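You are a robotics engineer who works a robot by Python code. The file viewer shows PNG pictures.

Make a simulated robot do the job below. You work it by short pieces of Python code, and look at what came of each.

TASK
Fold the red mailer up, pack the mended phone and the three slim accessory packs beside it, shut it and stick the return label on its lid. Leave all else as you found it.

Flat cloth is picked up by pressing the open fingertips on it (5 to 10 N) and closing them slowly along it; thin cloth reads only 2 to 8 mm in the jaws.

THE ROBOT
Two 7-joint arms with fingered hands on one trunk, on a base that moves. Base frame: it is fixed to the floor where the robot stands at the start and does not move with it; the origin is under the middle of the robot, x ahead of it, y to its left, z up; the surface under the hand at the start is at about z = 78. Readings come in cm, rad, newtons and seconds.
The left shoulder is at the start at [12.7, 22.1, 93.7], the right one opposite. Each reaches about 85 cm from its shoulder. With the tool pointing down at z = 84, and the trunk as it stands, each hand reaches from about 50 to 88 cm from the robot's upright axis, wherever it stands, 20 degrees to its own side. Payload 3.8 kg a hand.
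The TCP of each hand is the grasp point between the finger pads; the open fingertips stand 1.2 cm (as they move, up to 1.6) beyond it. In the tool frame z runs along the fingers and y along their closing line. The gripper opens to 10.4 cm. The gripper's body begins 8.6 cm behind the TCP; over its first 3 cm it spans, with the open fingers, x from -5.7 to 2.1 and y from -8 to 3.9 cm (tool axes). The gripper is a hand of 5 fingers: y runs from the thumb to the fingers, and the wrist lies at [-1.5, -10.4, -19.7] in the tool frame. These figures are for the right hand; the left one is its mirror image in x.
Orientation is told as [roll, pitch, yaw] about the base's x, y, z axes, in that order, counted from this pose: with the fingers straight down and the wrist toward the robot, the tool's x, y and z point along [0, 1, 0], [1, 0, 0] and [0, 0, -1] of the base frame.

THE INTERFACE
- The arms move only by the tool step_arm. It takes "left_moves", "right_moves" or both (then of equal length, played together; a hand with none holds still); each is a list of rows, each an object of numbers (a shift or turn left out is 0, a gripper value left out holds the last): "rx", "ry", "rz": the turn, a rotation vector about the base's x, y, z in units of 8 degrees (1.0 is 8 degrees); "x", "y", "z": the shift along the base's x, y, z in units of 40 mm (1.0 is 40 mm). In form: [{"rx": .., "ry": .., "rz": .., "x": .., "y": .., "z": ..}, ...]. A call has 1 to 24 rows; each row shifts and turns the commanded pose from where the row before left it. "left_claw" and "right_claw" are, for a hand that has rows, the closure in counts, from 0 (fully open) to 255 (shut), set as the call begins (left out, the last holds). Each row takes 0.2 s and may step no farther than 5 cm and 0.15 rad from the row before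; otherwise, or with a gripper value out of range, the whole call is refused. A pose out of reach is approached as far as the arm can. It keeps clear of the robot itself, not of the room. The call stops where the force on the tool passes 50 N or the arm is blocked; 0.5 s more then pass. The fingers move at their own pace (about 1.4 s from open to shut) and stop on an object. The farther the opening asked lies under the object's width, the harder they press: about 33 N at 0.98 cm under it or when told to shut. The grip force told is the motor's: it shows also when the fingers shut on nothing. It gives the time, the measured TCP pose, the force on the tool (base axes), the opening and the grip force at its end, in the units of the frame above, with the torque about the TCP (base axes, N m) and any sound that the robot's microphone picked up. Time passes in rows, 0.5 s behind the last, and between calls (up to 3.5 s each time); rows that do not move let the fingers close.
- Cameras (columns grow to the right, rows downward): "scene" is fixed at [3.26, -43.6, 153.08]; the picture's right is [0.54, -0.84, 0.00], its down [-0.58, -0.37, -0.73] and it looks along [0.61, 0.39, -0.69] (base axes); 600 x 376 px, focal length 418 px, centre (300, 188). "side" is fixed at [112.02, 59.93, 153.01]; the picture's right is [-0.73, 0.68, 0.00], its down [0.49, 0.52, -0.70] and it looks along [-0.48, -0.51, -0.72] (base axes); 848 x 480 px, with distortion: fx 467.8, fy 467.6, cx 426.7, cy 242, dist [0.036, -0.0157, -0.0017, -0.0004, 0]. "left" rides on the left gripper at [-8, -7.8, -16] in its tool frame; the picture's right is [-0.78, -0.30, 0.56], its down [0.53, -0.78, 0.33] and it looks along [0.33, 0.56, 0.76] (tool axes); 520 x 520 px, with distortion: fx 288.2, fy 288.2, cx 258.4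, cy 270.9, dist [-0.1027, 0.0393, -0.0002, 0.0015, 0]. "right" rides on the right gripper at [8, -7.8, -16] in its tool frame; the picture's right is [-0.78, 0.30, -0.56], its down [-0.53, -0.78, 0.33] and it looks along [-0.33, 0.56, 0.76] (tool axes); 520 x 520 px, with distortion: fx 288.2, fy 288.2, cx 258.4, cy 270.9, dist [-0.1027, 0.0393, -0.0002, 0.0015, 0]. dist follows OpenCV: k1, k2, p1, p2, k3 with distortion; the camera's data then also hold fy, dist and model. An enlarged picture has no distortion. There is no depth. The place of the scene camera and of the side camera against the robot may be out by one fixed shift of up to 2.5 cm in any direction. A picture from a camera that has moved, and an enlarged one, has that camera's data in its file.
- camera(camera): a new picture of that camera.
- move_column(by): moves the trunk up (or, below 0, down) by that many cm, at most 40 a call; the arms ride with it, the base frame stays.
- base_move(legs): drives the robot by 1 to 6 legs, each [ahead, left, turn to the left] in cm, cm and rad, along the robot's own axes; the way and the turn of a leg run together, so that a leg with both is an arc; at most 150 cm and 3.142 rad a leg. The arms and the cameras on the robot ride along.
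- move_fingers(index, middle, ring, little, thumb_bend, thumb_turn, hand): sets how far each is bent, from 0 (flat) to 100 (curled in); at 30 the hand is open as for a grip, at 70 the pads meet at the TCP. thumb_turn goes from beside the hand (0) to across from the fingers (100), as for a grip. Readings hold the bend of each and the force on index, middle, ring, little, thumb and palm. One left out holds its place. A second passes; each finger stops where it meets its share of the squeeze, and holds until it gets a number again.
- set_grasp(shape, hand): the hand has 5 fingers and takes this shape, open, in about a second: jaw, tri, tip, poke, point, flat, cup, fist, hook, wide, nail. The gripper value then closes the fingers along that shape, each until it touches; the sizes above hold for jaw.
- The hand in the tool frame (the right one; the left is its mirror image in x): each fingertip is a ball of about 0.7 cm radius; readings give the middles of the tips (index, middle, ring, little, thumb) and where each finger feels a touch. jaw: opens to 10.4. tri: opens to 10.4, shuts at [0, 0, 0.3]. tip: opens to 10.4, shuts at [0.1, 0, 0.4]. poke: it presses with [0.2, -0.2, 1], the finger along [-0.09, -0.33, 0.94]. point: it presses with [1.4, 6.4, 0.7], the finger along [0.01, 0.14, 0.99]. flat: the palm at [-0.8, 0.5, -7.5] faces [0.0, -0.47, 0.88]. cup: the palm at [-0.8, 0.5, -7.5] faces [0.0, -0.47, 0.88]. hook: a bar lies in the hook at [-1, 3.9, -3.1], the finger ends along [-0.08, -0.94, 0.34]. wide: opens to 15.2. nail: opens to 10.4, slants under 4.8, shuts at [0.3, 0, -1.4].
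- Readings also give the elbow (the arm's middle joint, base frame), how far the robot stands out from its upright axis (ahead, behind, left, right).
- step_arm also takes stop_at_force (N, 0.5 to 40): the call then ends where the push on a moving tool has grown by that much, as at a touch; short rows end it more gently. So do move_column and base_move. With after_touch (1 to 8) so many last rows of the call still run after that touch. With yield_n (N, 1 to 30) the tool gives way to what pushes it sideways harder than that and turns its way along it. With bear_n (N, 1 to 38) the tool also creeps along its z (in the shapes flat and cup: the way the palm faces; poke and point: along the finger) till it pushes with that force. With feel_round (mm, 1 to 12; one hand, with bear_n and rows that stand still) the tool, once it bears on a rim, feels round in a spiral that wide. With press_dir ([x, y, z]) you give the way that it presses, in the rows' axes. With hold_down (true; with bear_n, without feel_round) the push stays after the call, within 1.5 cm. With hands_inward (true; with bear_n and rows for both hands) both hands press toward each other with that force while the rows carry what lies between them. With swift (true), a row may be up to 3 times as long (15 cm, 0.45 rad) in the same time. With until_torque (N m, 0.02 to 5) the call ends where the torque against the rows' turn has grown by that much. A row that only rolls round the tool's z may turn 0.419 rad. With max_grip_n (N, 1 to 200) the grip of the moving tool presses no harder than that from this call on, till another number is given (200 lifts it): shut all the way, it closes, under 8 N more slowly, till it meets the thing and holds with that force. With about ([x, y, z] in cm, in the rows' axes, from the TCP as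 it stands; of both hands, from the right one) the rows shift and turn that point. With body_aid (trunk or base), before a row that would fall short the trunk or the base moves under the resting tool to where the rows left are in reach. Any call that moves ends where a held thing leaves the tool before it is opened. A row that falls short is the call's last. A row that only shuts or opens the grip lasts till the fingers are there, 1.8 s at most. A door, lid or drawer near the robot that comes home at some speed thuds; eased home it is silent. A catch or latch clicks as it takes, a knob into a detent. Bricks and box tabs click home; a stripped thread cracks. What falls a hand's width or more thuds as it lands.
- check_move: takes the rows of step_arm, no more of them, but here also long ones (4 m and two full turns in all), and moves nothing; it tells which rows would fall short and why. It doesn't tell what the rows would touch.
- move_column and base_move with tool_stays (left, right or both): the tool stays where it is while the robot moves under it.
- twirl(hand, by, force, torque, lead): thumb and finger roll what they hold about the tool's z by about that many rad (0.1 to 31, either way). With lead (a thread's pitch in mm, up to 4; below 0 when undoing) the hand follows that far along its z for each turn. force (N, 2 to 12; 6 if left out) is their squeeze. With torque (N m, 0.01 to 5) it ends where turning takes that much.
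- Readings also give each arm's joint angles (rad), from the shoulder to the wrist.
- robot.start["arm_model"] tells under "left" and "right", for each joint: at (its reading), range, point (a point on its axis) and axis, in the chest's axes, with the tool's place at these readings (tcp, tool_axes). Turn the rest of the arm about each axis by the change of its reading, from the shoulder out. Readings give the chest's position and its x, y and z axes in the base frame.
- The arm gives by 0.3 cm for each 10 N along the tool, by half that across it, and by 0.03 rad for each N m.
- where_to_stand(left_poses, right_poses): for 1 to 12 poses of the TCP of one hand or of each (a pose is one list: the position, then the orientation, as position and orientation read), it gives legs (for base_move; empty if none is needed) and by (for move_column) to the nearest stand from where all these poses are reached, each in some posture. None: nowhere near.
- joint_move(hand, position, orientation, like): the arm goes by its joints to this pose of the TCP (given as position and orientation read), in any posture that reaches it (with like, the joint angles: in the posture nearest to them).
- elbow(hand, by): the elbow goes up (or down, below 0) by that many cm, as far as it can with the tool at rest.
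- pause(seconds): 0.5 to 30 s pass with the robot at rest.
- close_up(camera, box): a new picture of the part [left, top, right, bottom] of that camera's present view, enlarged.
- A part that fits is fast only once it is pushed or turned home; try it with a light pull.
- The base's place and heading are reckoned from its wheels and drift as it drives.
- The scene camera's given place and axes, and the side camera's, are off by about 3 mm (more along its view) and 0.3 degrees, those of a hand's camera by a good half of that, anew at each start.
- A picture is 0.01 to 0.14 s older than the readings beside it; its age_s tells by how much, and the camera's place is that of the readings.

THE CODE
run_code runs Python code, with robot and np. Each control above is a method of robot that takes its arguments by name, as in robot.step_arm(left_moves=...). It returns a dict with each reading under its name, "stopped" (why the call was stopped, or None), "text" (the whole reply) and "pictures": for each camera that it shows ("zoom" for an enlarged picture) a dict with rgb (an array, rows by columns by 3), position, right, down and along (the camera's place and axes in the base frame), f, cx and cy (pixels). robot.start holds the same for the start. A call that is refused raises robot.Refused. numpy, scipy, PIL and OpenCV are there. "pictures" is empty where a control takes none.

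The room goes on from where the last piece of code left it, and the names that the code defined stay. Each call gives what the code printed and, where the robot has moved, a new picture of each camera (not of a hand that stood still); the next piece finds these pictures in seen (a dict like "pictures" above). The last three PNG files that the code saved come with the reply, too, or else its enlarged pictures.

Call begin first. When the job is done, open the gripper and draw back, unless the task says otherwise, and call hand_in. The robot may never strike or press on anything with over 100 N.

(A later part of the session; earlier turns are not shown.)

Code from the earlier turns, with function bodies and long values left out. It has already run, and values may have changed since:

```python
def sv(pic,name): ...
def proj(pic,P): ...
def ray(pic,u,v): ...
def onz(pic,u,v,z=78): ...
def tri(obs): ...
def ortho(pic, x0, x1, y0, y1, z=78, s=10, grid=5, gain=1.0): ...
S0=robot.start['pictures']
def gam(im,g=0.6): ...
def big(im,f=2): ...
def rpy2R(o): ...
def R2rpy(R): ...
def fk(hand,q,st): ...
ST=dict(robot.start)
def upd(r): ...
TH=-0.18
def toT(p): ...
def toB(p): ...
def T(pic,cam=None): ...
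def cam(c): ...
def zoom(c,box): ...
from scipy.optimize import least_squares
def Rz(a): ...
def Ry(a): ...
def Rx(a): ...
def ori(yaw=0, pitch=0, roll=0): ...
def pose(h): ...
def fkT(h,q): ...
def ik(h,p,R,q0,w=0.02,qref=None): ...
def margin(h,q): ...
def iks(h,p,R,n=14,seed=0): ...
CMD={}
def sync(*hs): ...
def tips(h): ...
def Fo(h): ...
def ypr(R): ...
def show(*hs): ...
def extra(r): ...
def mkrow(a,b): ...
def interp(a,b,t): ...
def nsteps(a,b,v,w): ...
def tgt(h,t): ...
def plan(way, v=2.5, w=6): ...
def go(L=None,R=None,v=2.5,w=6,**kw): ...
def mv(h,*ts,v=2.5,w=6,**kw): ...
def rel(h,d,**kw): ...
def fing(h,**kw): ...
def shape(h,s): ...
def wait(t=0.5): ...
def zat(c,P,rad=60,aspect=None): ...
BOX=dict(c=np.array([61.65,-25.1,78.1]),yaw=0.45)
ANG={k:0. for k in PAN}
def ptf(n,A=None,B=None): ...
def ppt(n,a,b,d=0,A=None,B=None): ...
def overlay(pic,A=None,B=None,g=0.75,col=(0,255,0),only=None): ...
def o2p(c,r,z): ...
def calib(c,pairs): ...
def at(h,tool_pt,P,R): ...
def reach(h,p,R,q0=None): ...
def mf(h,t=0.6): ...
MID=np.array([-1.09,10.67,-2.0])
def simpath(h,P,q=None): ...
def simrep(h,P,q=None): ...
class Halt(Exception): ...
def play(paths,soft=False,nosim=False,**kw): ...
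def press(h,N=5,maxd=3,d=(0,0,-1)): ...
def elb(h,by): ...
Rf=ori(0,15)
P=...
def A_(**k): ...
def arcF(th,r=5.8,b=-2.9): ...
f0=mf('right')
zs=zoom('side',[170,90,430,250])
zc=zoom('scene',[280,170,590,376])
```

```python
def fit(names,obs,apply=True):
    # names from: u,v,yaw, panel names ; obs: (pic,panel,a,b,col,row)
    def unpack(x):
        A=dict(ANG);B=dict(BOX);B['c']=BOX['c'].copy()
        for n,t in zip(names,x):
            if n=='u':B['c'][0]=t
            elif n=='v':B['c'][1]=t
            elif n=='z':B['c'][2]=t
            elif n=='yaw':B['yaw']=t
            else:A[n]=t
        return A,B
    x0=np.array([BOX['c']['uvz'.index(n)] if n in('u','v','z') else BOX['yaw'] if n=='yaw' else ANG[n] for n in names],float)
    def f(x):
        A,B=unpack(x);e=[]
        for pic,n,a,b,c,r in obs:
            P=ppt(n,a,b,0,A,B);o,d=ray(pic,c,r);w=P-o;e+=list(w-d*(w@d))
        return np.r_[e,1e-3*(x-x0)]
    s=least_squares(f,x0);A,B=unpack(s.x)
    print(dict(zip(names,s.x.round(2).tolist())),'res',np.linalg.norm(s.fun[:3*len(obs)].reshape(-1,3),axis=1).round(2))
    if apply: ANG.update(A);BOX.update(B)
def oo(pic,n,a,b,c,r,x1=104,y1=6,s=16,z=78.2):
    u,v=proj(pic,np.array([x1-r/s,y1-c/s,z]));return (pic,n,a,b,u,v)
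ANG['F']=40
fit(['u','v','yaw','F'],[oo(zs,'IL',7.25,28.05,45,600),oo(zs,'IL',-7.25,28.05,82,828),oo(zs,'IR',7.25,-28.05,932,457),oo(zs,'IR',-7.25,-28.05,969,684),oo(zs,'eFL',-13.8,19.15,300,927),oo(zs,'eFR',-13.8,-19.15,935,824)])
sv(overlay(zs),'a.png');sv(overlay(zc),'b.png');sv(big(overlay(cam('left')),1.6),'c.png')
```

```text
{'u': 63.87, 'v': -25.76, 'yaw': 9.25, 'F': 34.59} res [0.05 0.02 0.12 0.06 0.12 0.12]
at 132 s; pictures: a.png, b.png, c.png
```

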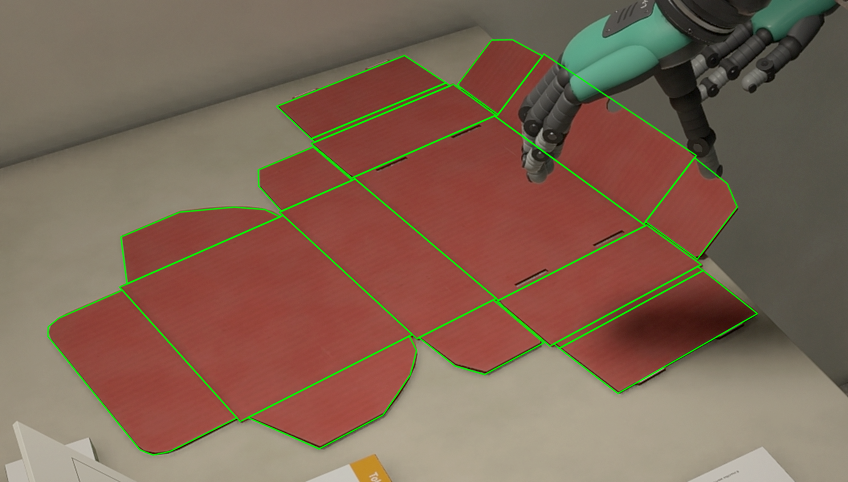

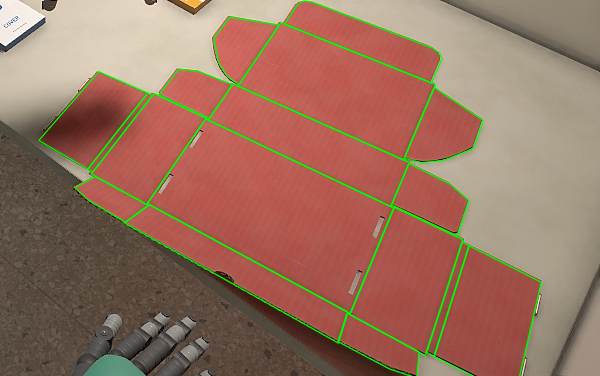

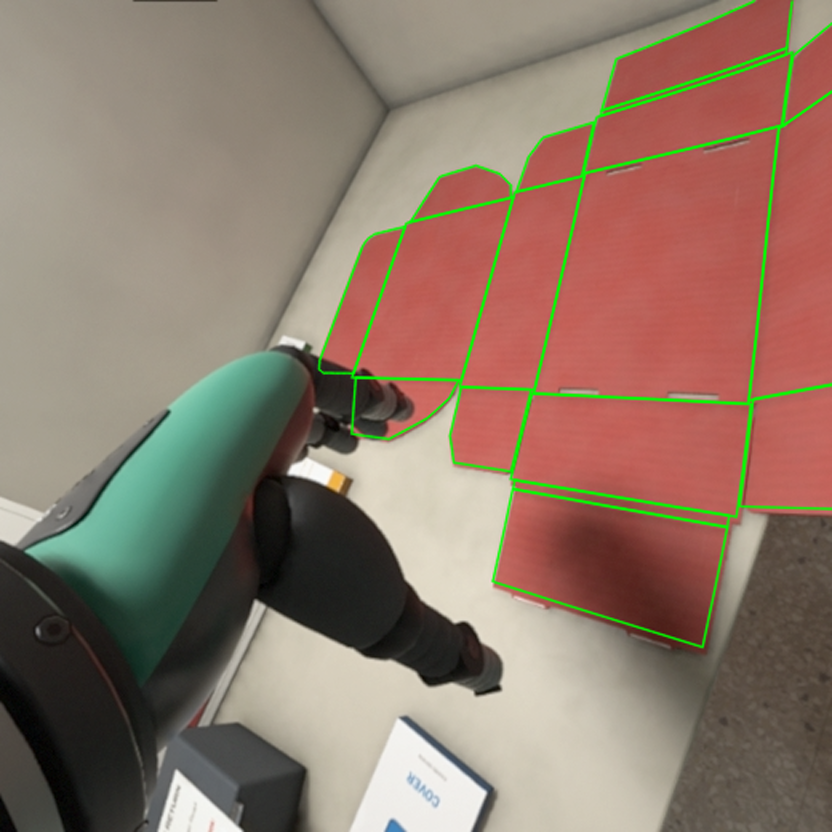

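```python
def bp(a,b,h=0): return ppt('base',a,b,h)
y=BOX['yaw']
RL=ori(y-84,-0.8)
mv('left',(bp(0.3,4.3,9),RL),bp(0.3,4.3,2.2))
press('left',16);show('left')
Rf=ori(y,15)
def arcF(th,r=5.8,b=-1): return ppt('F',-7.8-r,b,-0.85,A_(F=th))
mv('right',at('right',MID,arcF(20,9.5),Rf),at('right',MID,arcF(22,6.2),Rf),v=1)
for a0,a1 in((25,50),(50,70),(70,90)):
    mv('right',*[at('right',MID,arcF(t),Rf) for t in np.linspace(a0,a1,5)],v=1,stop_at_force=12)
    r=wait(0.8);print(a1,toT(r['right_mean force']),toT(r['left_mean force']),r['right_finger forces'],r['left_finger forces'])
sv(overlay(zoom('side',[230,90,430,230]),A_(F=90)),'a.png')
sv(overlay(zoom('scene',[280,170,590,376]),A_(F=90)),'b.png')
```

```text
press left 15.2 first touch [ 63.58 -21.57  79.52] now [ 63.67 -21.73  79.34]
L p [ 63.67 -21.73  79.34] ypr [-74.6   1.5   0.6] F [-2.5  6.4 15. ] w 9.76 ff [0.0, 14.8, 0.1, 0.0, 0.3, 0.0] elb [ 37.  11. 102.] q [ 1.07 -0.01 -0.86  0.77  1.05 -0.97 -0.67]
50 [-1.39 -0.35 -1.62] [-1.28  3.22 14.02] [0.1, 2.3, 0.1, 0.0, 0.0, 0.0] [0.1, 12.1, 0.0, 0.0, 1.6, 0.0]
70 [-3.12 -0.49 -3.16] [-0.27  2.44 14.05] [0.1, 4.2, 0.0, 0.0, 0.0, 0.0] [0.0, 12.5, 0.1, 0.0, 1.2, 0.1]
90 [-3.26 -0.67 -0.7 ] [ 1.22  1.33 13.38] [0.0, 3.1, 0.1, 0.1, 0.0, 0.1] [0.1, 11.1, 0.1, 0.1, 2.1, 0.0]
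at 152 s; pictures: scene, right, left, side, a.png, b.png
```

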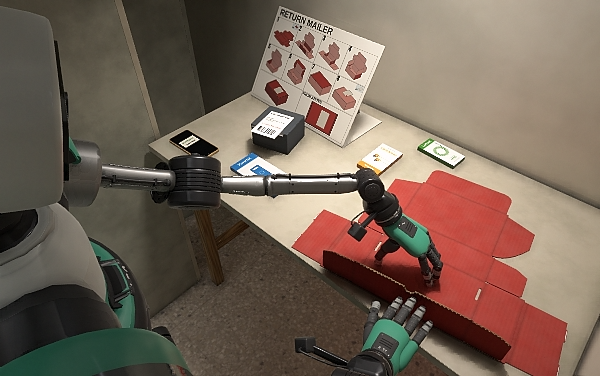

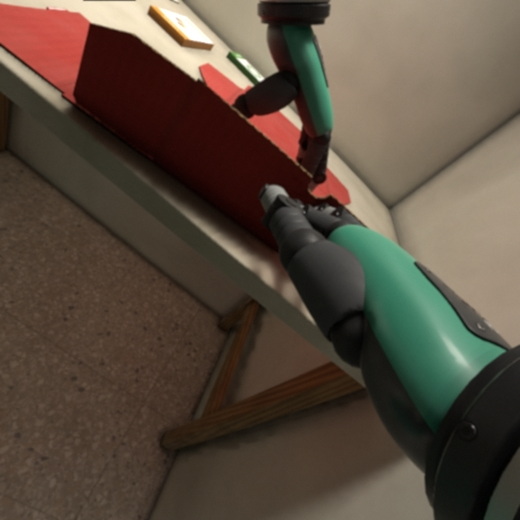

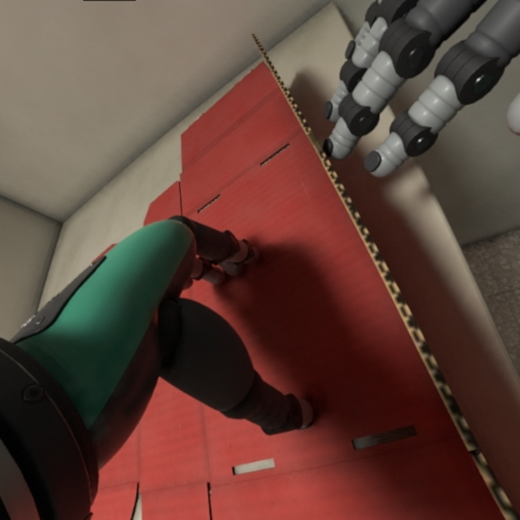

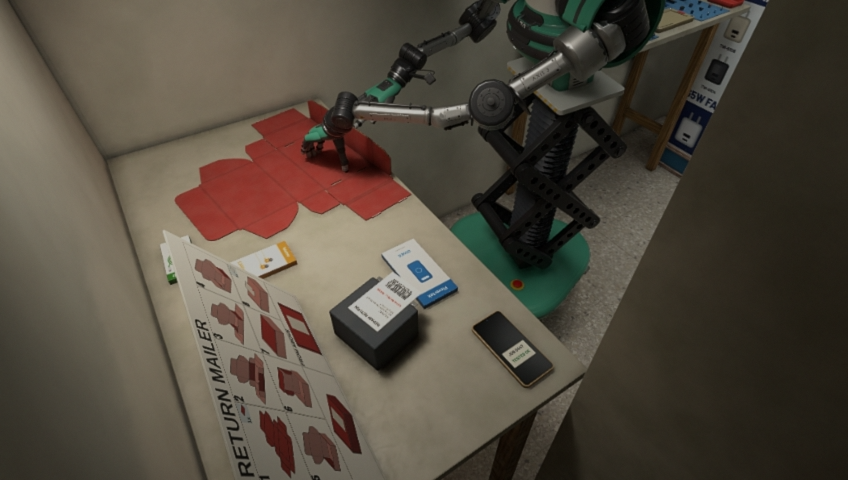

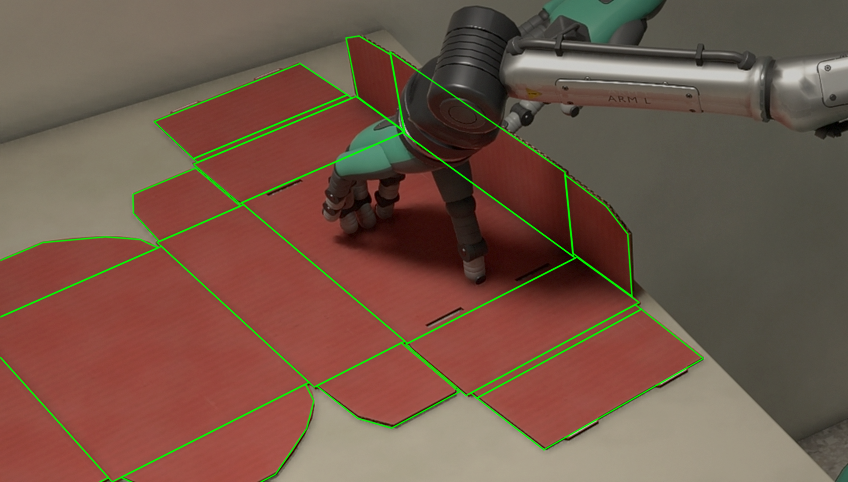

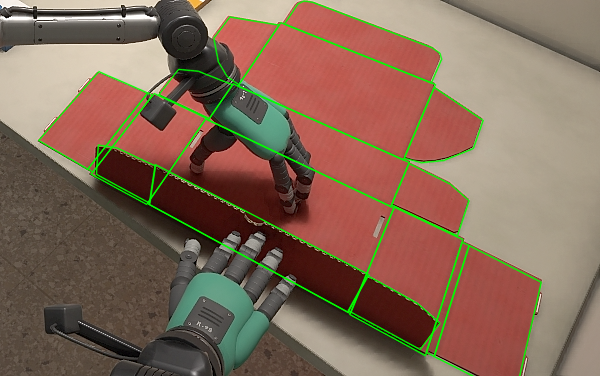

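```python
mv('right',*[at('right',MID,arcF(t),Rf) for t in np.linspace(93,116,6)],v=1,stop_at_force=12)
r=wait(1);print(toT(r['right_mean force']),toT(r['left_mean force']),r['right_finger forces'],r['left_finger forces'])
z1=zoom('side',[320,130,430,200])
mv('right',at('right',MID,arcF(90),Rf),at('right',MID,arcF(60,7),Rf),v=1)
wait(2)
z2=zoom('side',[320,130,430,200])
sv(overlay(z1,A_(F=114)),'a.png')
sv(overlay(z2,A_(F=90)),'b.png')
```

```text
[-3.24 -0.65 -0.07] [ 0.96  1.38 13.5 ] [0.0, 3.2, 0.1, 0.1, 0.1, 0.1] [0.0, 11.7, 0.1, 0.0, 1.7, 0.1]
at 161 s; pictures: scene, right, side, a.png, b.png
```

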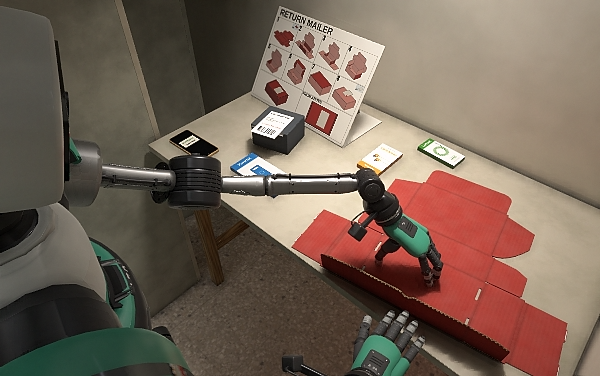

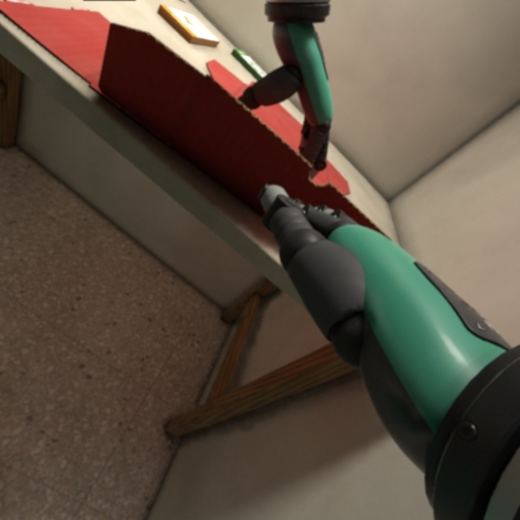

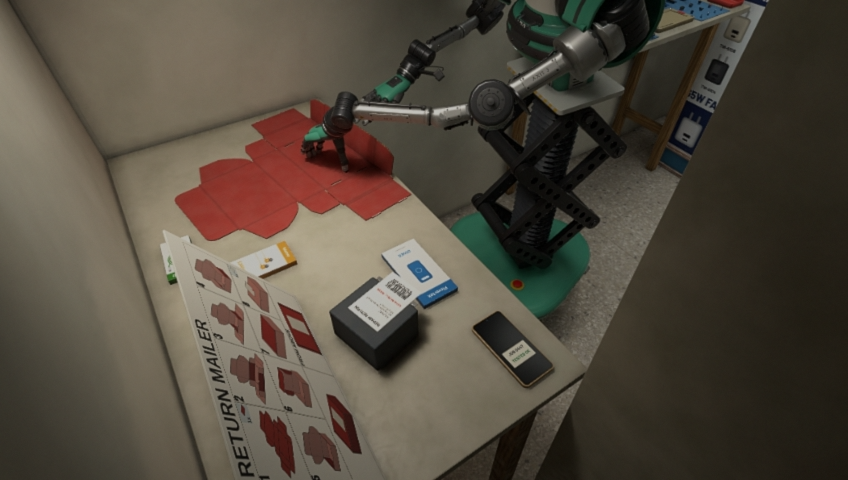

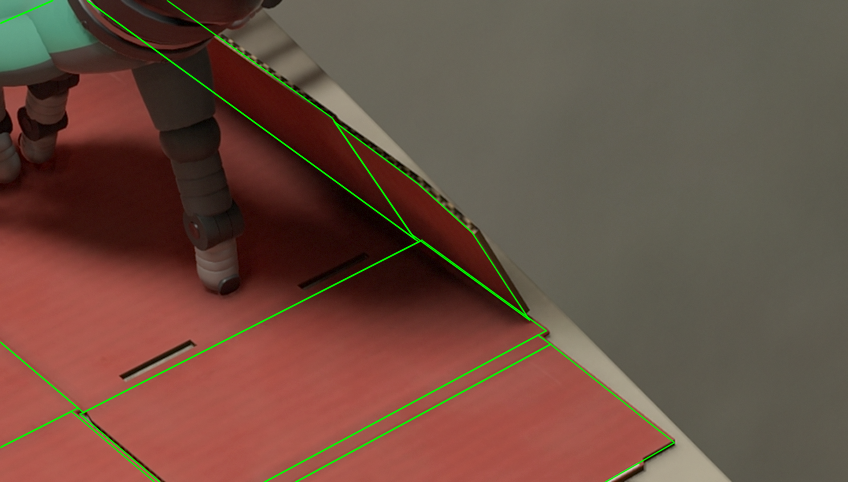

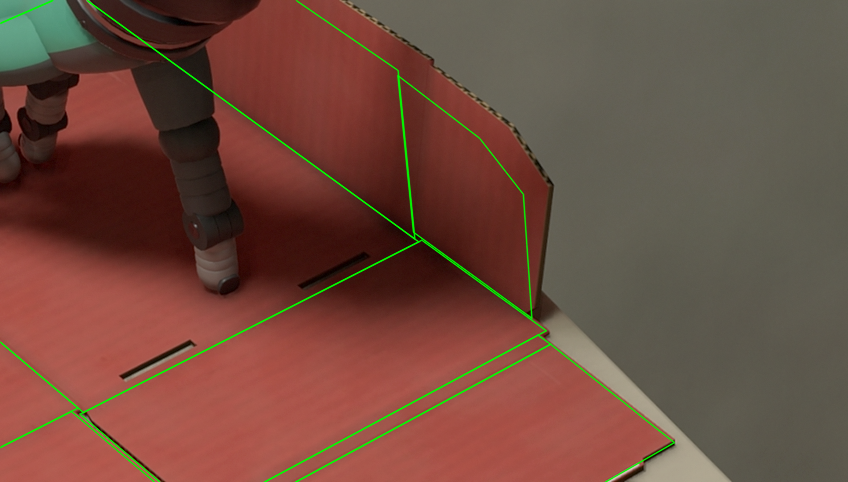

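```python
fit(['F'],[(z1,'eFL',-13.8,19.15,478,230),(z1,'F',-15.55,11.85,336,117)])
fit(['F'],[(z2,'eFL',-13.8,19.15,550,184),(z2,'F',-15.55,11.85,432,60)])
mv('right',*[at('right',MID,arcF(t),Rf) for t in np.linspace(75,127,12)],v=1,stop_at_force=12)
r=wait(1);print(toT(r['right_mean force']),toT(r['left_mean force']),r['right_finger forces'],r['left_finger forces'])
z1=zoom('side',[320,130,430,200])
mv('right',at('right',MID,arcF(100),Rf),at('right',MID,arcF(65,7),Rf),v=1)
wait(2)
z2=zoom('side',[320,130,430,200])
sv(overlay(z1,A_(F=124)),'a.png')
sv(overlay(z2,A_(F=90)),'b.png')
```

```text
{'F': 112.59} res [0.13 0.12]
{'F': 78.06} res [0.04 0.09]
[-3.   -0.4   0.81] [ 0.95  1.14 13.14] [0.0, 3.4, 0.1, 0.0, 0.0, 0.1] [0.0, 11.1, 0.0, 0.0, 2.0, 0.0]
at 172 s; pictures: scene, right, side, a.png, b.png
```

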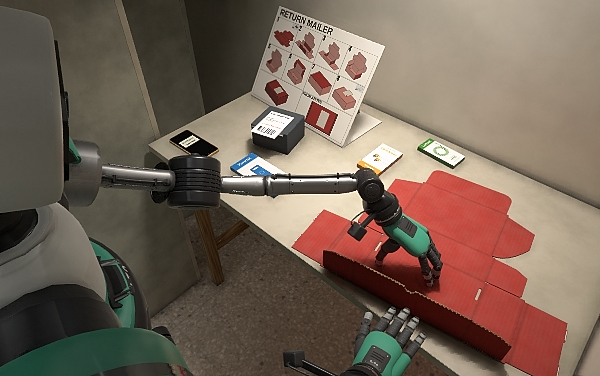

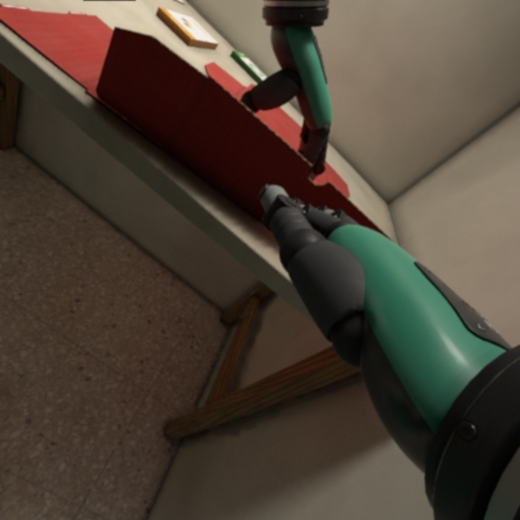

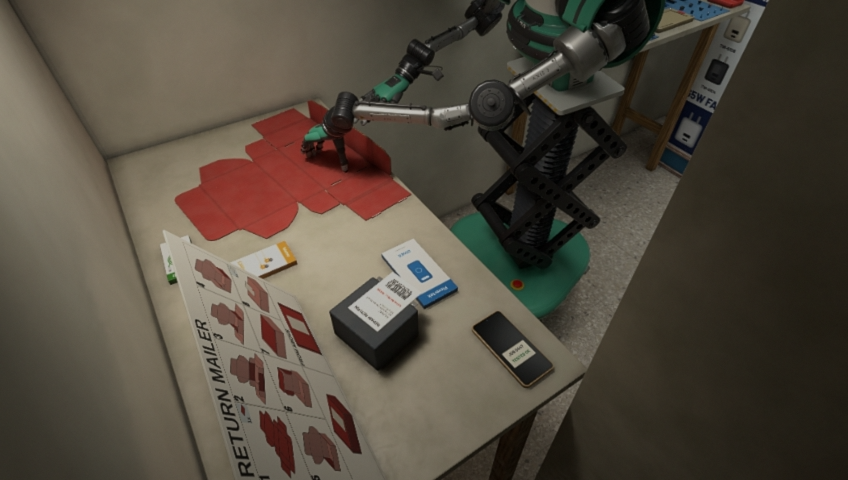

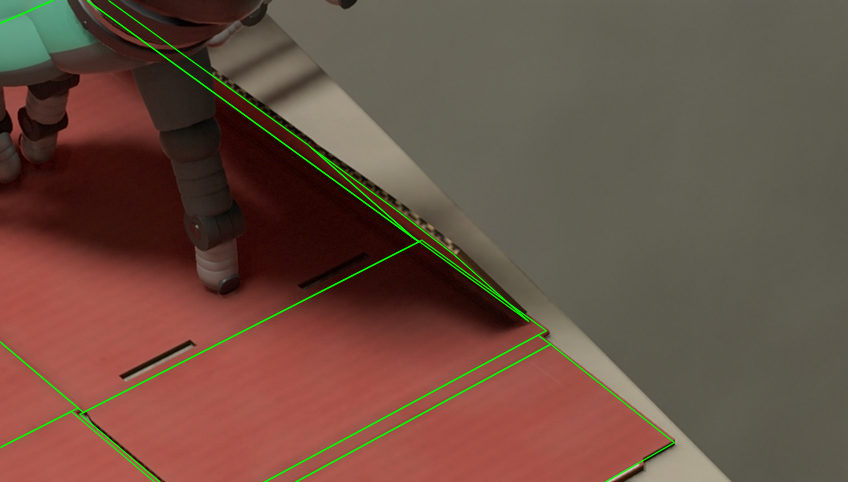

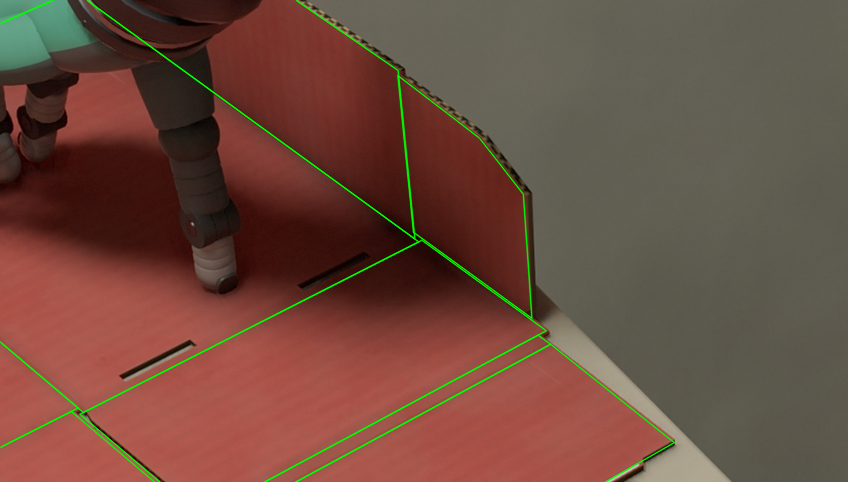

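```python
ANG['F']=88.5
mv('left',CMD['left'][0]+[0,0,12],([64,4,97],ori(-30,0)))
mv('right',at('right',MID,[52,-27,92],Rf),([53,-25,95],ori(0,0)))
shape('right','jaw');shape('left','jaw');show()
za=zoom('side',[300,215,580,400]);zb=zoom('scene',[150,90,320,205]);zg=zoom('scene',[345,115,480,200])
sv(za,'a.png');sv(zb,'b.png');sv(zg,'c.png')
```

```text
L p [63.96  3.79 96.89] ypr [-30.4  -0.1   0.3] F [ 0.3 -0.1 -0.2] w 10.42 ff [0.0, 0.0, 0.0, 0.0, 0.0, 0.0] elb [ 35.  32. 103.] q [ 0.92  0.73 -0.61  1.82  0.85 -1.43  0.33]
R p [ 53.02 -25.11  94.7 ] ypr [ 0.1  0.2 -0.1] F [ 0.3 -0.5 -0.1] w 9.67 ff [0.0, 0.0, 0.0, 0.0, 0.1, 0.1] elb [ 19. -41.  97.] q [ 0.7   0.47 -0.5   2.02  0.48 -1.65  0.48]
at 183 s; pictures: scene, right, left, side, a.png, b.png, c.png
```

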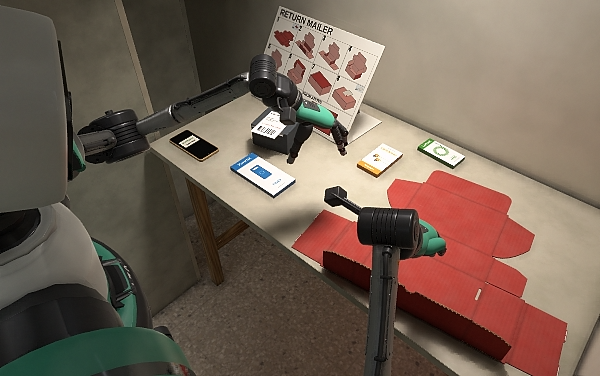

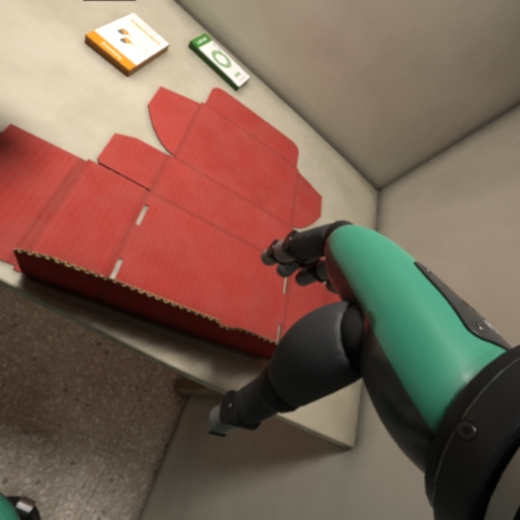

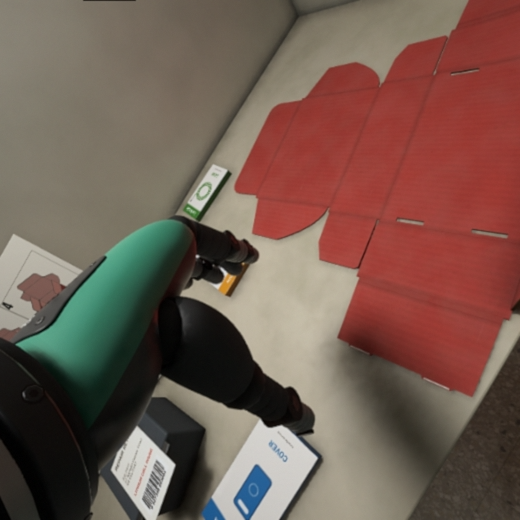

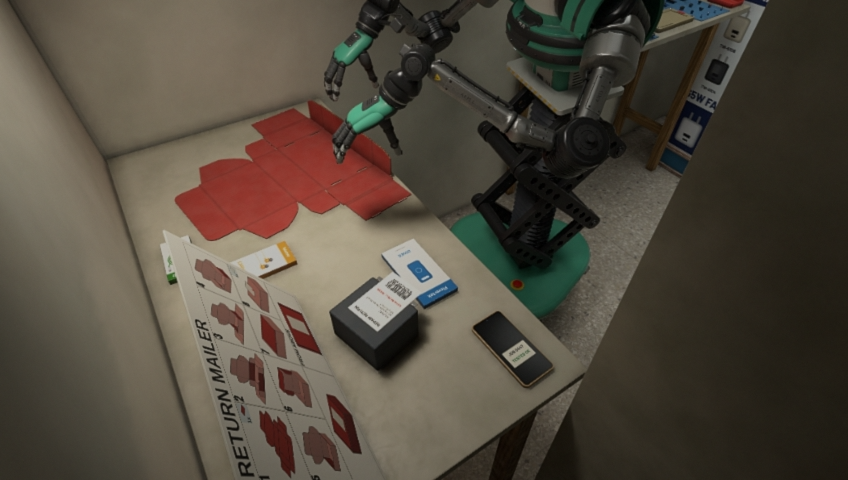

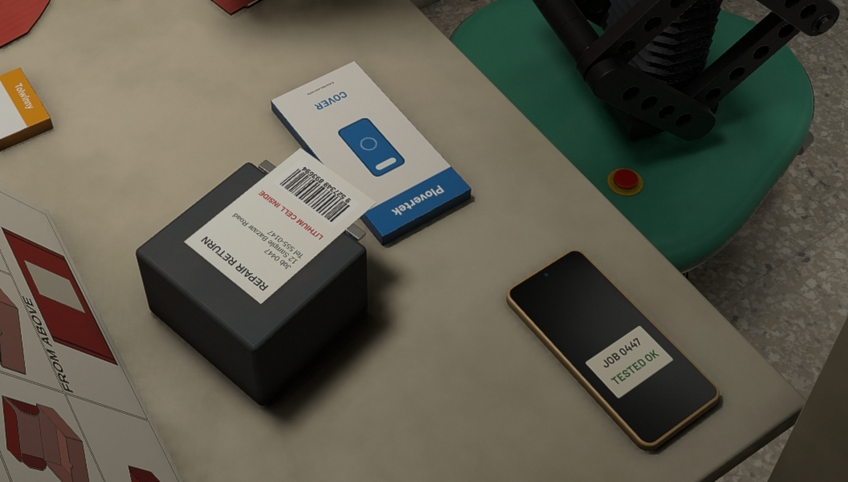

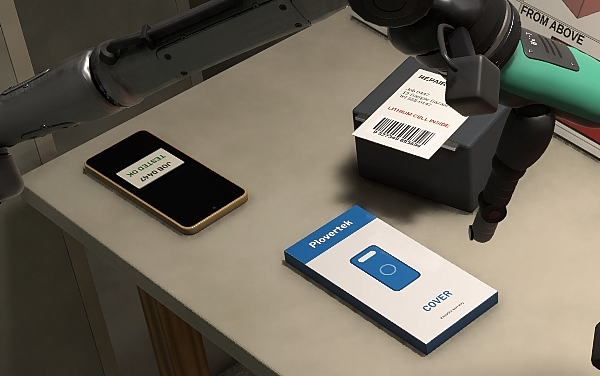

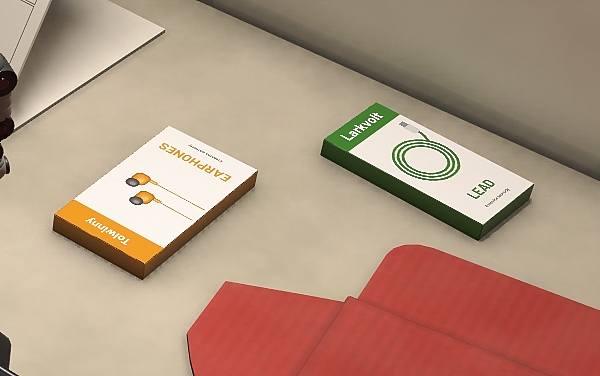

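```python
def t2(a,b,p1=None,p2=None): 
    p,e=tri([(p1 or za,*a),(p2 or zb,*b)]);return np.r_[p,e[0]]
print('blue',t2((355,61),(427,343)),t2((271,100),(497,291)),t2((471,189),(285,250)),t2((385,233),(356,205)),sep='\n')
print('label',t2((301,148),(425,160)),t2((375,203),(352,134)),t2((262,303),(419,69)),onz(za,184,241,86.5),sep='\n')
print('disp',onz(za,265,405,78),onz(za,150,311,78),onz(za,368,310,78),onz(zb,470,212,78),onz(zb,358,172,78))
print('phone',[onz(za,*p,78.8) for p in[(577,246),(503,295),(647,449),(724,395)]])
print('orange',[onz(zg,*p,79.6) for p in[(53,214),(145,264),(257,171),(168,127)]],onz(zg,143,279,78),onz(zg,53,229,78))
print('green',[onz(zg,*p,79.8) for p in[(323,139),(482,225),(533,187),(376,102)]],onz(zg,479,240,78),onz(zg,320,154,78))
ps=T(S0['side'],'side');pc=T(S0['scene'],'scene')
print('card',t2((163,230),(385,46),ps,pc),onz(pc,251,93,78),onz(pc,382,122,78),onz(T(S0['left']),353,82,78))
```

```text
blue
[60.53 15.22 79.15  0.03]
[68.8  15.37 79.14  0.07]
[60.24 32.13 79.03  0.  ]
[68.3  32.14 79.18  0.01]
label
[71.64 26.21 85.36  0.19]
[69.85 33.47 85.34  0.11]
[80.69 36.49 85.39  0.09]
[83.11 29.86 86.5 ]
disp [82.68 39.23 78.  ] [86.08 28.   78.  ] [72.64 36.59 78.  ] [75.5  25.21 78.  ] [72.6  36.76 78.  ]
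phone [array([56.59, 40.82, 78.8 ]), array([63.92, 41.32, 78.8 ]), array([63.13, 56.22, 78.8 ]), array([56.05, 56.07, 78.8 ])]
orange [array([84.67,  7.12, 79.6 ]), array([84.76,  0.16, 79.6 ]), array([97.07,  0.21, 79.6 ]), array([96.97,  7.06, 79.6 ])] [85.16  0.35 78.  ] [85.11  7.28 78.  ]
green [array([102.63,  -1.2 ,  79.8 ]), array([101.88, -13.03,  79.8 ]), array([107.48, -13.56,  79.8 ]), array([108.55,  -1.62,  79.8 ])] [102.66 -12.9   78.  ] [103.34  -0.93  78.  ]
card [103.94  15.18 104.59   0.13] [91.24 58.36 78.  ] [108.03  14.84  78.  ] [89.55 15.48 78.  ]
at 183 s; pictures: none, as the robot has not moved
```

```python
import copy
IDXL=np.array([-1.18,9.65,-2.55])
BT=dict(c=np.array([58.5,-23,78.1]),yaw=0.)
def arcB(th,B=None,a=19.5,b=12.5,dl=10): return ppt('lid',a,b,-0.95,A_(B=th,lid=dl*min(1,th/34)),B)
STsave=copy.deepcopy(ST)
for du in (9,12):
    ST['chest position']=list(np.array(STsave['chest position'])+toB([du,0,0]))
    print('du',du)
    for yw in(-70,-82):
        q=reach('left',*at('left',IDXL,arcB(0,BT)+[0,0,2],ori(yw,25)))
    q=reach('left',*at('left',IDXL,arcB(60,BT),ori(-90,25)),q0=q)
    q=reach('left',*at('left',IDXL,arcB(124,BT),ori(-90,25)),q0=q)
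    reach('right',[50.7,-18,82],ori(0,0));reach('right',[50.7,-18,91],ori(0,0))
    q=reach('right',[59,-30,82],ori(90,0))
    q=reach('right',[59,-30,95],ori(90,0),q0=q)
ST.update(STsave)
```

```text
du 9
left err 0.0 q [ 0.71  0.37 -0.51  0.9   1.69 -0.86 -1.44] marg 0.77 elb [41.59 23.31 95.77] wr [71.81 14.35 86.22]
left err 0.57 q [ 1.09  0.2  -0.83  0.19  2.09 -1.12 -1.89] marg 0.16 elb [ 47.91  16.58 102.83] wr [76.48 15.04 86.53]
left err 0.0 q [ 0.95  0.57 -0.89  1.01  2.04 -1.09 -1.47] marg 0.82 elb [ 45.29  27.47 101.57] wr [75.09 14.96 95.28]
left err 0.0 q [ 0.68  0.91 -0.92  1.67  2.02 -0.79 -1.28] marg 0.84 elb [ 38.67  36.65 101.59] wr [62.58 14.96 95.09]
right err 0.0 q [ 0.27  0.58 -0.73  2.28  0.13 -1.45  0.73] marg 0.23 elb [ 16.74 -40.61  92.47] wr [ 40.26 -19.5  101.73]
right err 0.0 q [ 0.44  0.52 -0.66  2.4   0.28 -1.74  0.71] marg 0.11 elb [ 21.51 -40.21  93.3 ] wr [ 40.26 -19.5  110.73]
right err 0.0 q [ 0.77  0.57 -0.56  1.38  1.41 -1.61 -1.36] marg 0.4 elb [ 27.81 -43.06  98.73] wr [ 60.5  -40.44 101.73]
right err 0.0 q [ 0.94  0.6  -0.5   1.51  1.51 -1.8  -1.14] marg 0.2 elb [ 30.21 -44.42 102.42] wr [ 60.5  -40.44 114.73]
du 12
left err 0.0 q [ 0.6   0.45 -0.54  1.1   1.68 -0.8  -1.34] marg 0.85 elb [42.17 25.98 94.61] wr [71.81 14.34 86.22]
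left err 0.0 q [ 0.81  0.3  -0.45  0.69  1.67 -1.12 -1.64] marg 0.65 elb [46.69 21.04 97.34] wr [77.11 15.09 86.23]
left err 0.0 q [ 0.69  0.48 -0.47  1.21  1.66 -1.22 -1.34] marg 0.78 elb [44.31 26.58 96.59] wr [75.09 14.96 95.28]
left err 0.0 q [ 0.28  0.67 -0.4   1.79  1.62 -1.06 -1.14] marg 0.72 elb [35.31 33.42 94.45] wr [62.58 14.96 95.09]
right err 0.0 q [ 0.19  0.64 -0.74  2.37  0.09 -1.46  0.77] marg 0.14 elb [ 17.53 -41.66  92.95] wr [ 40.26 -19.5  101.73]
right err 0.0 q [ 0.38  0.57 -0.67  2.5   0.25 -1.76  0.74] marg 0.01 elb [ 22.52 -41.05  93.26] wr [ 40.26 -19.5  110.73]
right err 0.0 q [ 0.67  0.64 -0.52  1.53  1.43 -1.6  -1.32] marg 0.41 elb [ 28.   -44.38  98.11] wr [ 60.5  -40.44 101.73]
right err 0.0 q [ 0.85  0.67 -0.46  1.65  1.56 -1.79 -1.09] marg 0.21 elb [ 30.73 -45.77 101.68] wr [ 60.5  -40.44 114.73]
at 183 s; pictures: none, as the robot has not moved
```

```python
r=upd(robot.base_move(legs=[[9.8,2.0,0]],stop_at_force=10));extra(r);sync()
print(toT(ST['robot x, y, heading'][:2]+[0]),ST['robot x, y, heading'][2]-TH);show()
sv(big(overlay(cam('left')),1.8),'a.png');sv(big(overlay(cam('right')),1.8),'b.png');sv(overlay(zoom('side',[170,90,430,250])),'c.png')
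```

```text
[14.51 -3.15  0.  ] -0.20600000000000002
L p [73.51  3.82 97.  ] ypr [-30.4   0.    0.3] F [-0.3  0.2 -0.3] w 10.42 ff [0.0, 0.0, 0.0, 0.0, 0.1, 0.0] elb [ 45.  32. 103.] q [ 0.92  0.73 -0.61  1.82  0.85 -1.43  0.33]
R p [ 62.75 -25.01  94.84] ypr [ 0.1  0.2 -0.1] F [-0.2 -0.5 -0.4] w 9.67 ff [0.1, 0.0, 0.1, 0.0, 0.0, 0.0] elb [ 28. -40.  97.] q [ 0.7   0.47 -0.5   2.02  0.48 -1.65  0.48]
at 189 s; pictures: scene, right, left, side, a.png, b.png, c.png
```

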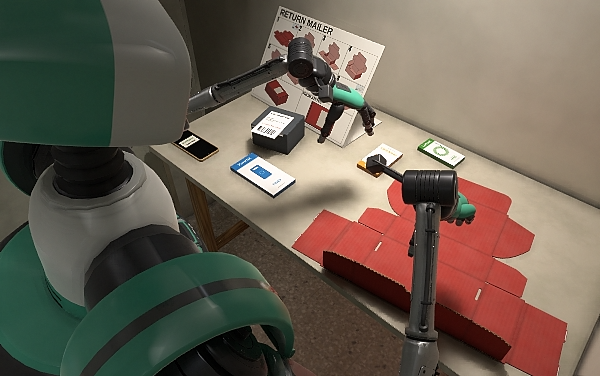

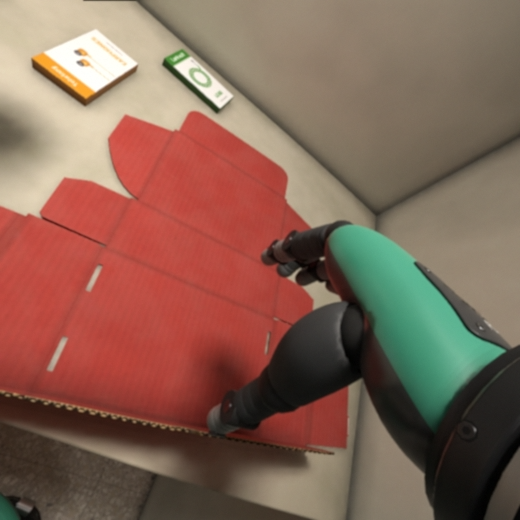

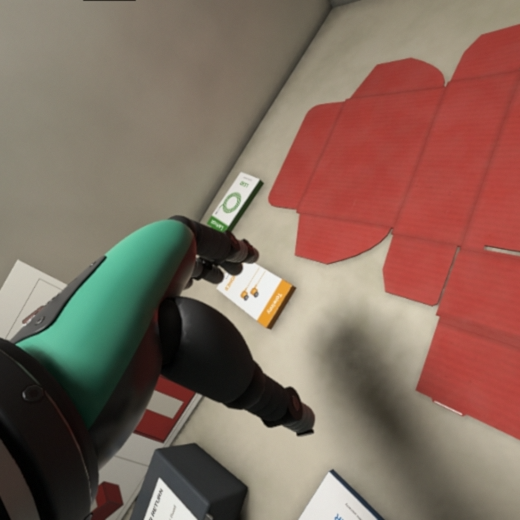

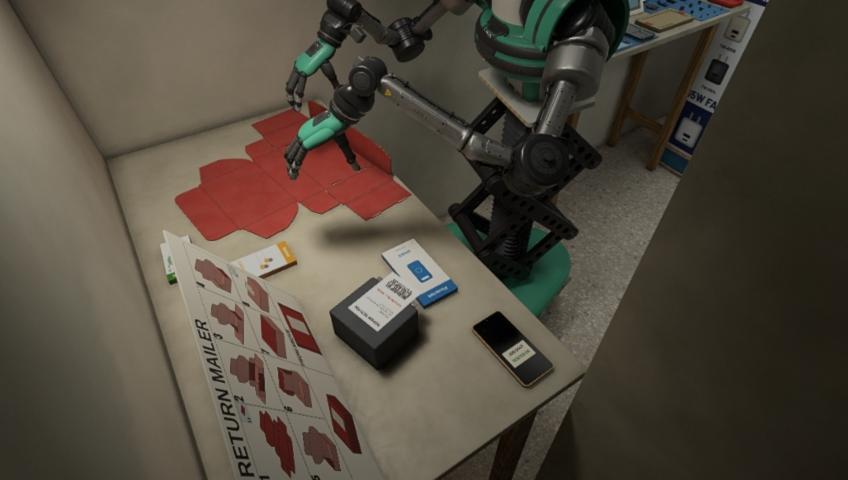

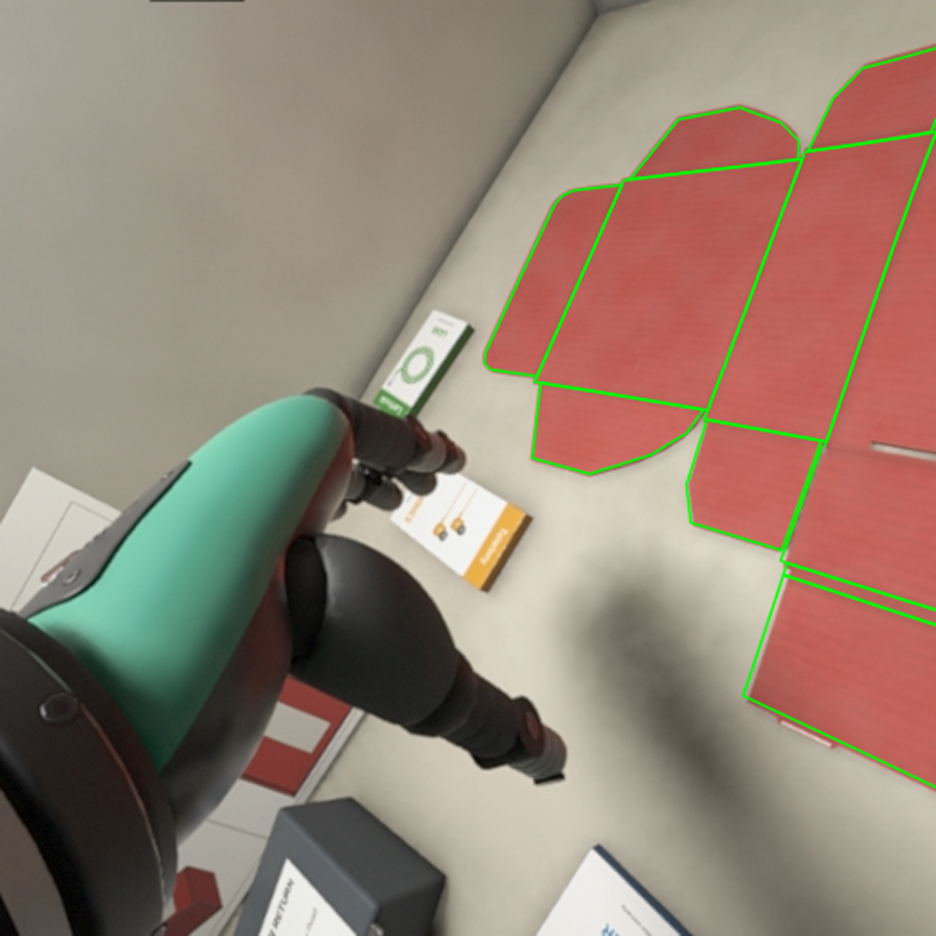

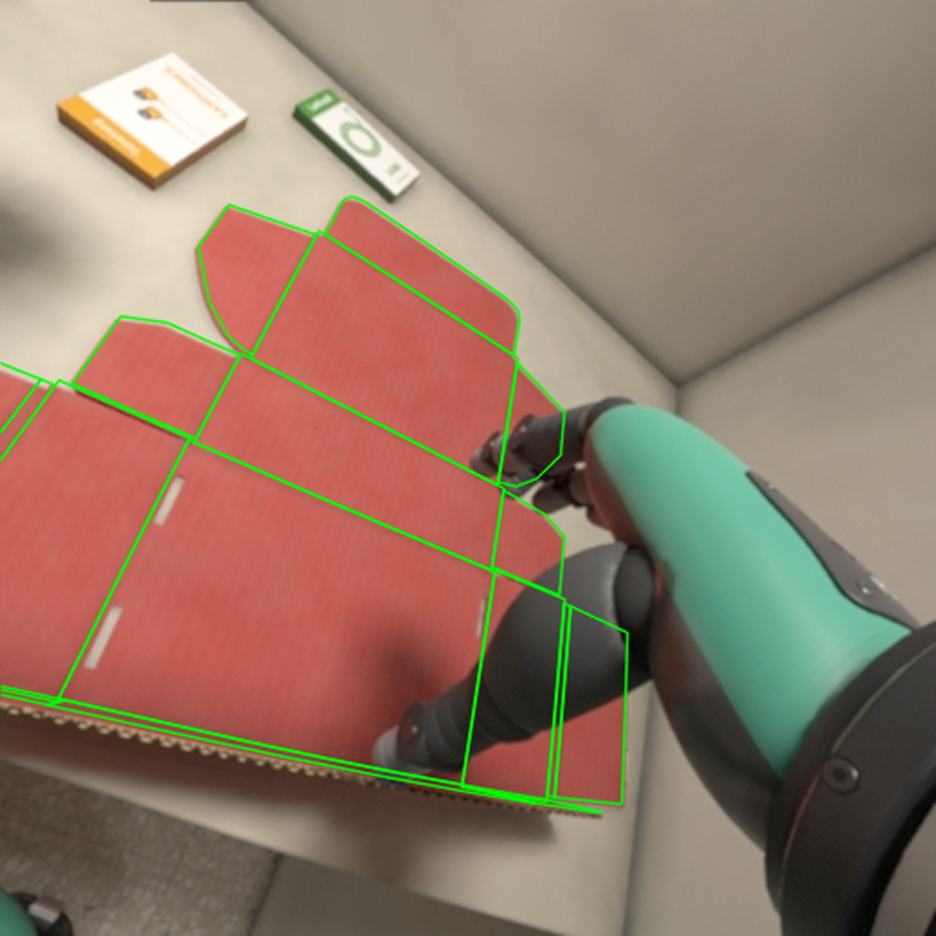

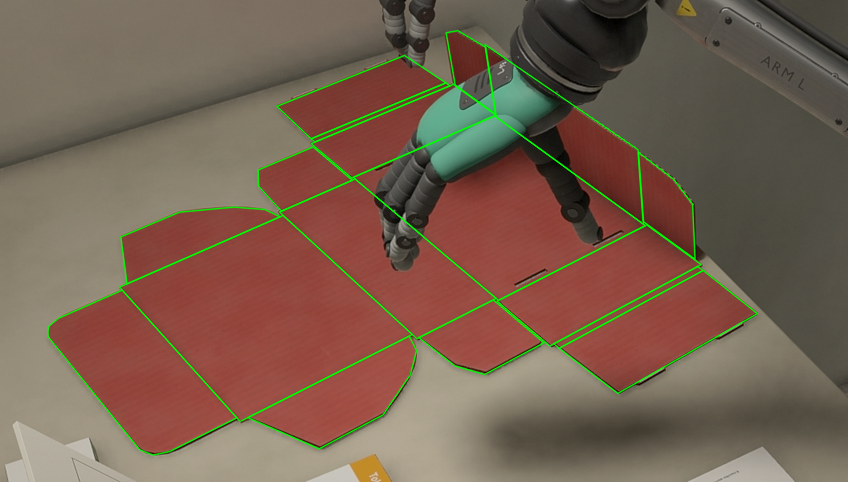

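```python
def grip(h,c,n=1,**kw):
    a={h+'_moves':[dict(x=0)]*n,h+'_claw':c}
    r=upd(robot.step_arm(**a,**kw));extra(r);return r
def claw_for(w): return int(round(255*(1-w/10.4)))
y=BOX['yaw']
grip('right',claw_for(6))
mv('right',(bp(-7.9,3,11),ori(y,0)),bp(-7.9,3,4.2),v=1.5,stop_at_force=6);show('right')
grip('right',255,max_grip_n=14);wait(.5);show('right');print(ST['right_gripper_force'],tips('right'))
sv(overlay(zoom('side',[230,90,430,230])),'a.png')
```

```text
R p [ 55.74 -24.11  82.25] ypr [ 8.9  0.1 -0.1] F [ 0.6  0.  -0.5] w 5.99 ff [0.0, 0.1, 0.0, 0.0, 0.1, 0.0] elb [ 17. -43.  94.] q [ 0.28  0.64 -0.51  2.15  0.43 -1.29  0.4 ]
R p [ 55.74 -24.1   82.25] ypr [ 9.   0.1 -0.1] F [-0.1 -0.   0.4] w 0.03 ff [10.9, 1.3, 1.8, 1.0, 14.7, 0.1] elb [ 17. -43.  94.] q [ 0.28  0.64 -0.51  2.15  0.43 -1.29  0.4 ]
14.0 [[ 55.86 -23.49  81.83]
 [ 56.31 -25.04  81.92]
 [ 56.65 -26.73  82.28]
 [ 56.62 -28.31  83.47]
 [ 54.76 -24.31  81.95]]
at 203 s; pictures: scene, right, side, a.png
```

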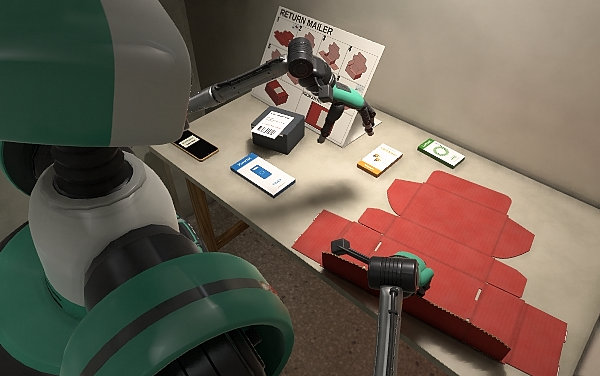

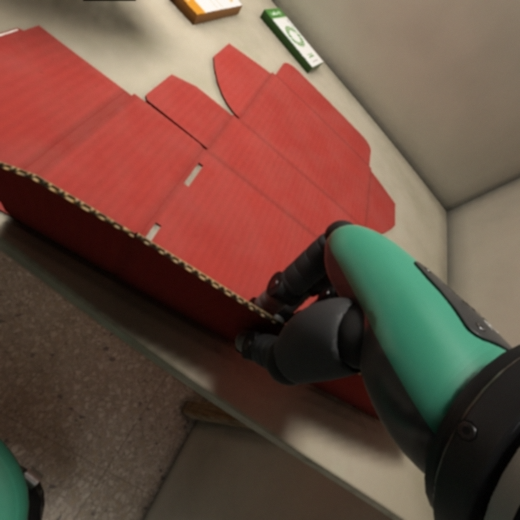

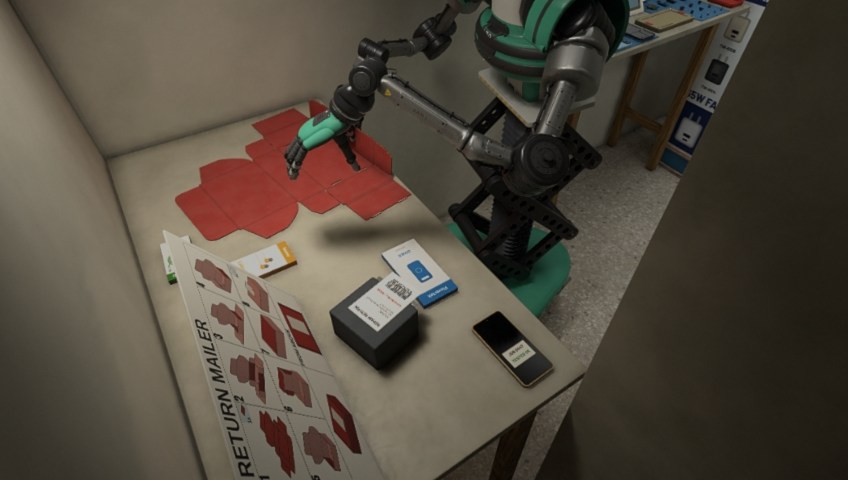

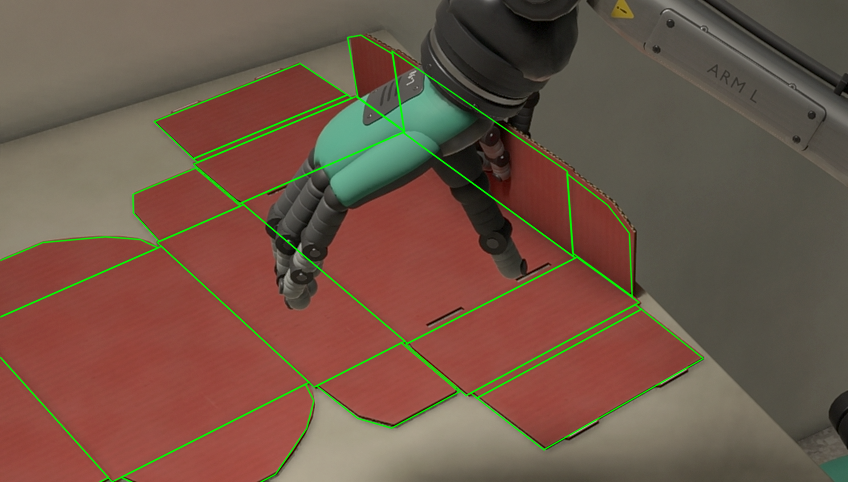

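```python
shape('left','flat')
Rp=ori(-72,25)
mv('left',at('left',IDXL,[79,3,92],Rp));show('left')
rel('right',[0,0,0.8],v=0.5)
mv('right',([51.6,-20,83.1],ori(-1,0)),v=0.6,w=1.5);rel('right',[0,0,-0.8],v=0.4);show('right')
BOX['c'][:2]=[59.5,-23];BOX['yaw']=0
zs=zoom('side',[170,90,430,250])
sv(overlay(zs),'a.png');sv(ortho(zs,42,104,-56,6,z=78.2,s=16,gain=1.5),'c.png')
```

```text
L p [78.11 10.55 85.67] ypr [-72.2  24.9   0. ] F [ 0.1  0.5 -1. ] w 0.01 ff [0.0, 0.0, 0.0, 0.0, 0.1, 0.0] elb [41. 32. 99.] q [ 0.68  0.69 -0.34  1.18  1.75 -1.16 -1.26]
R p [ 51.71 -20.07  82.3 ] ypr [-1.  -0.1  0.1] F [0.9 0.1 0.7] w 0.03 ff [10.6, 0.7, 2.7, 0.4, 14.5, 0.0] elb [ 16. -40.  92.] q [ 0.19  0.56 -0.61  2.29  0.14 -1.45  0.64]
at 210 s; pictures: scene, right, left, side, a.png, c.png
```

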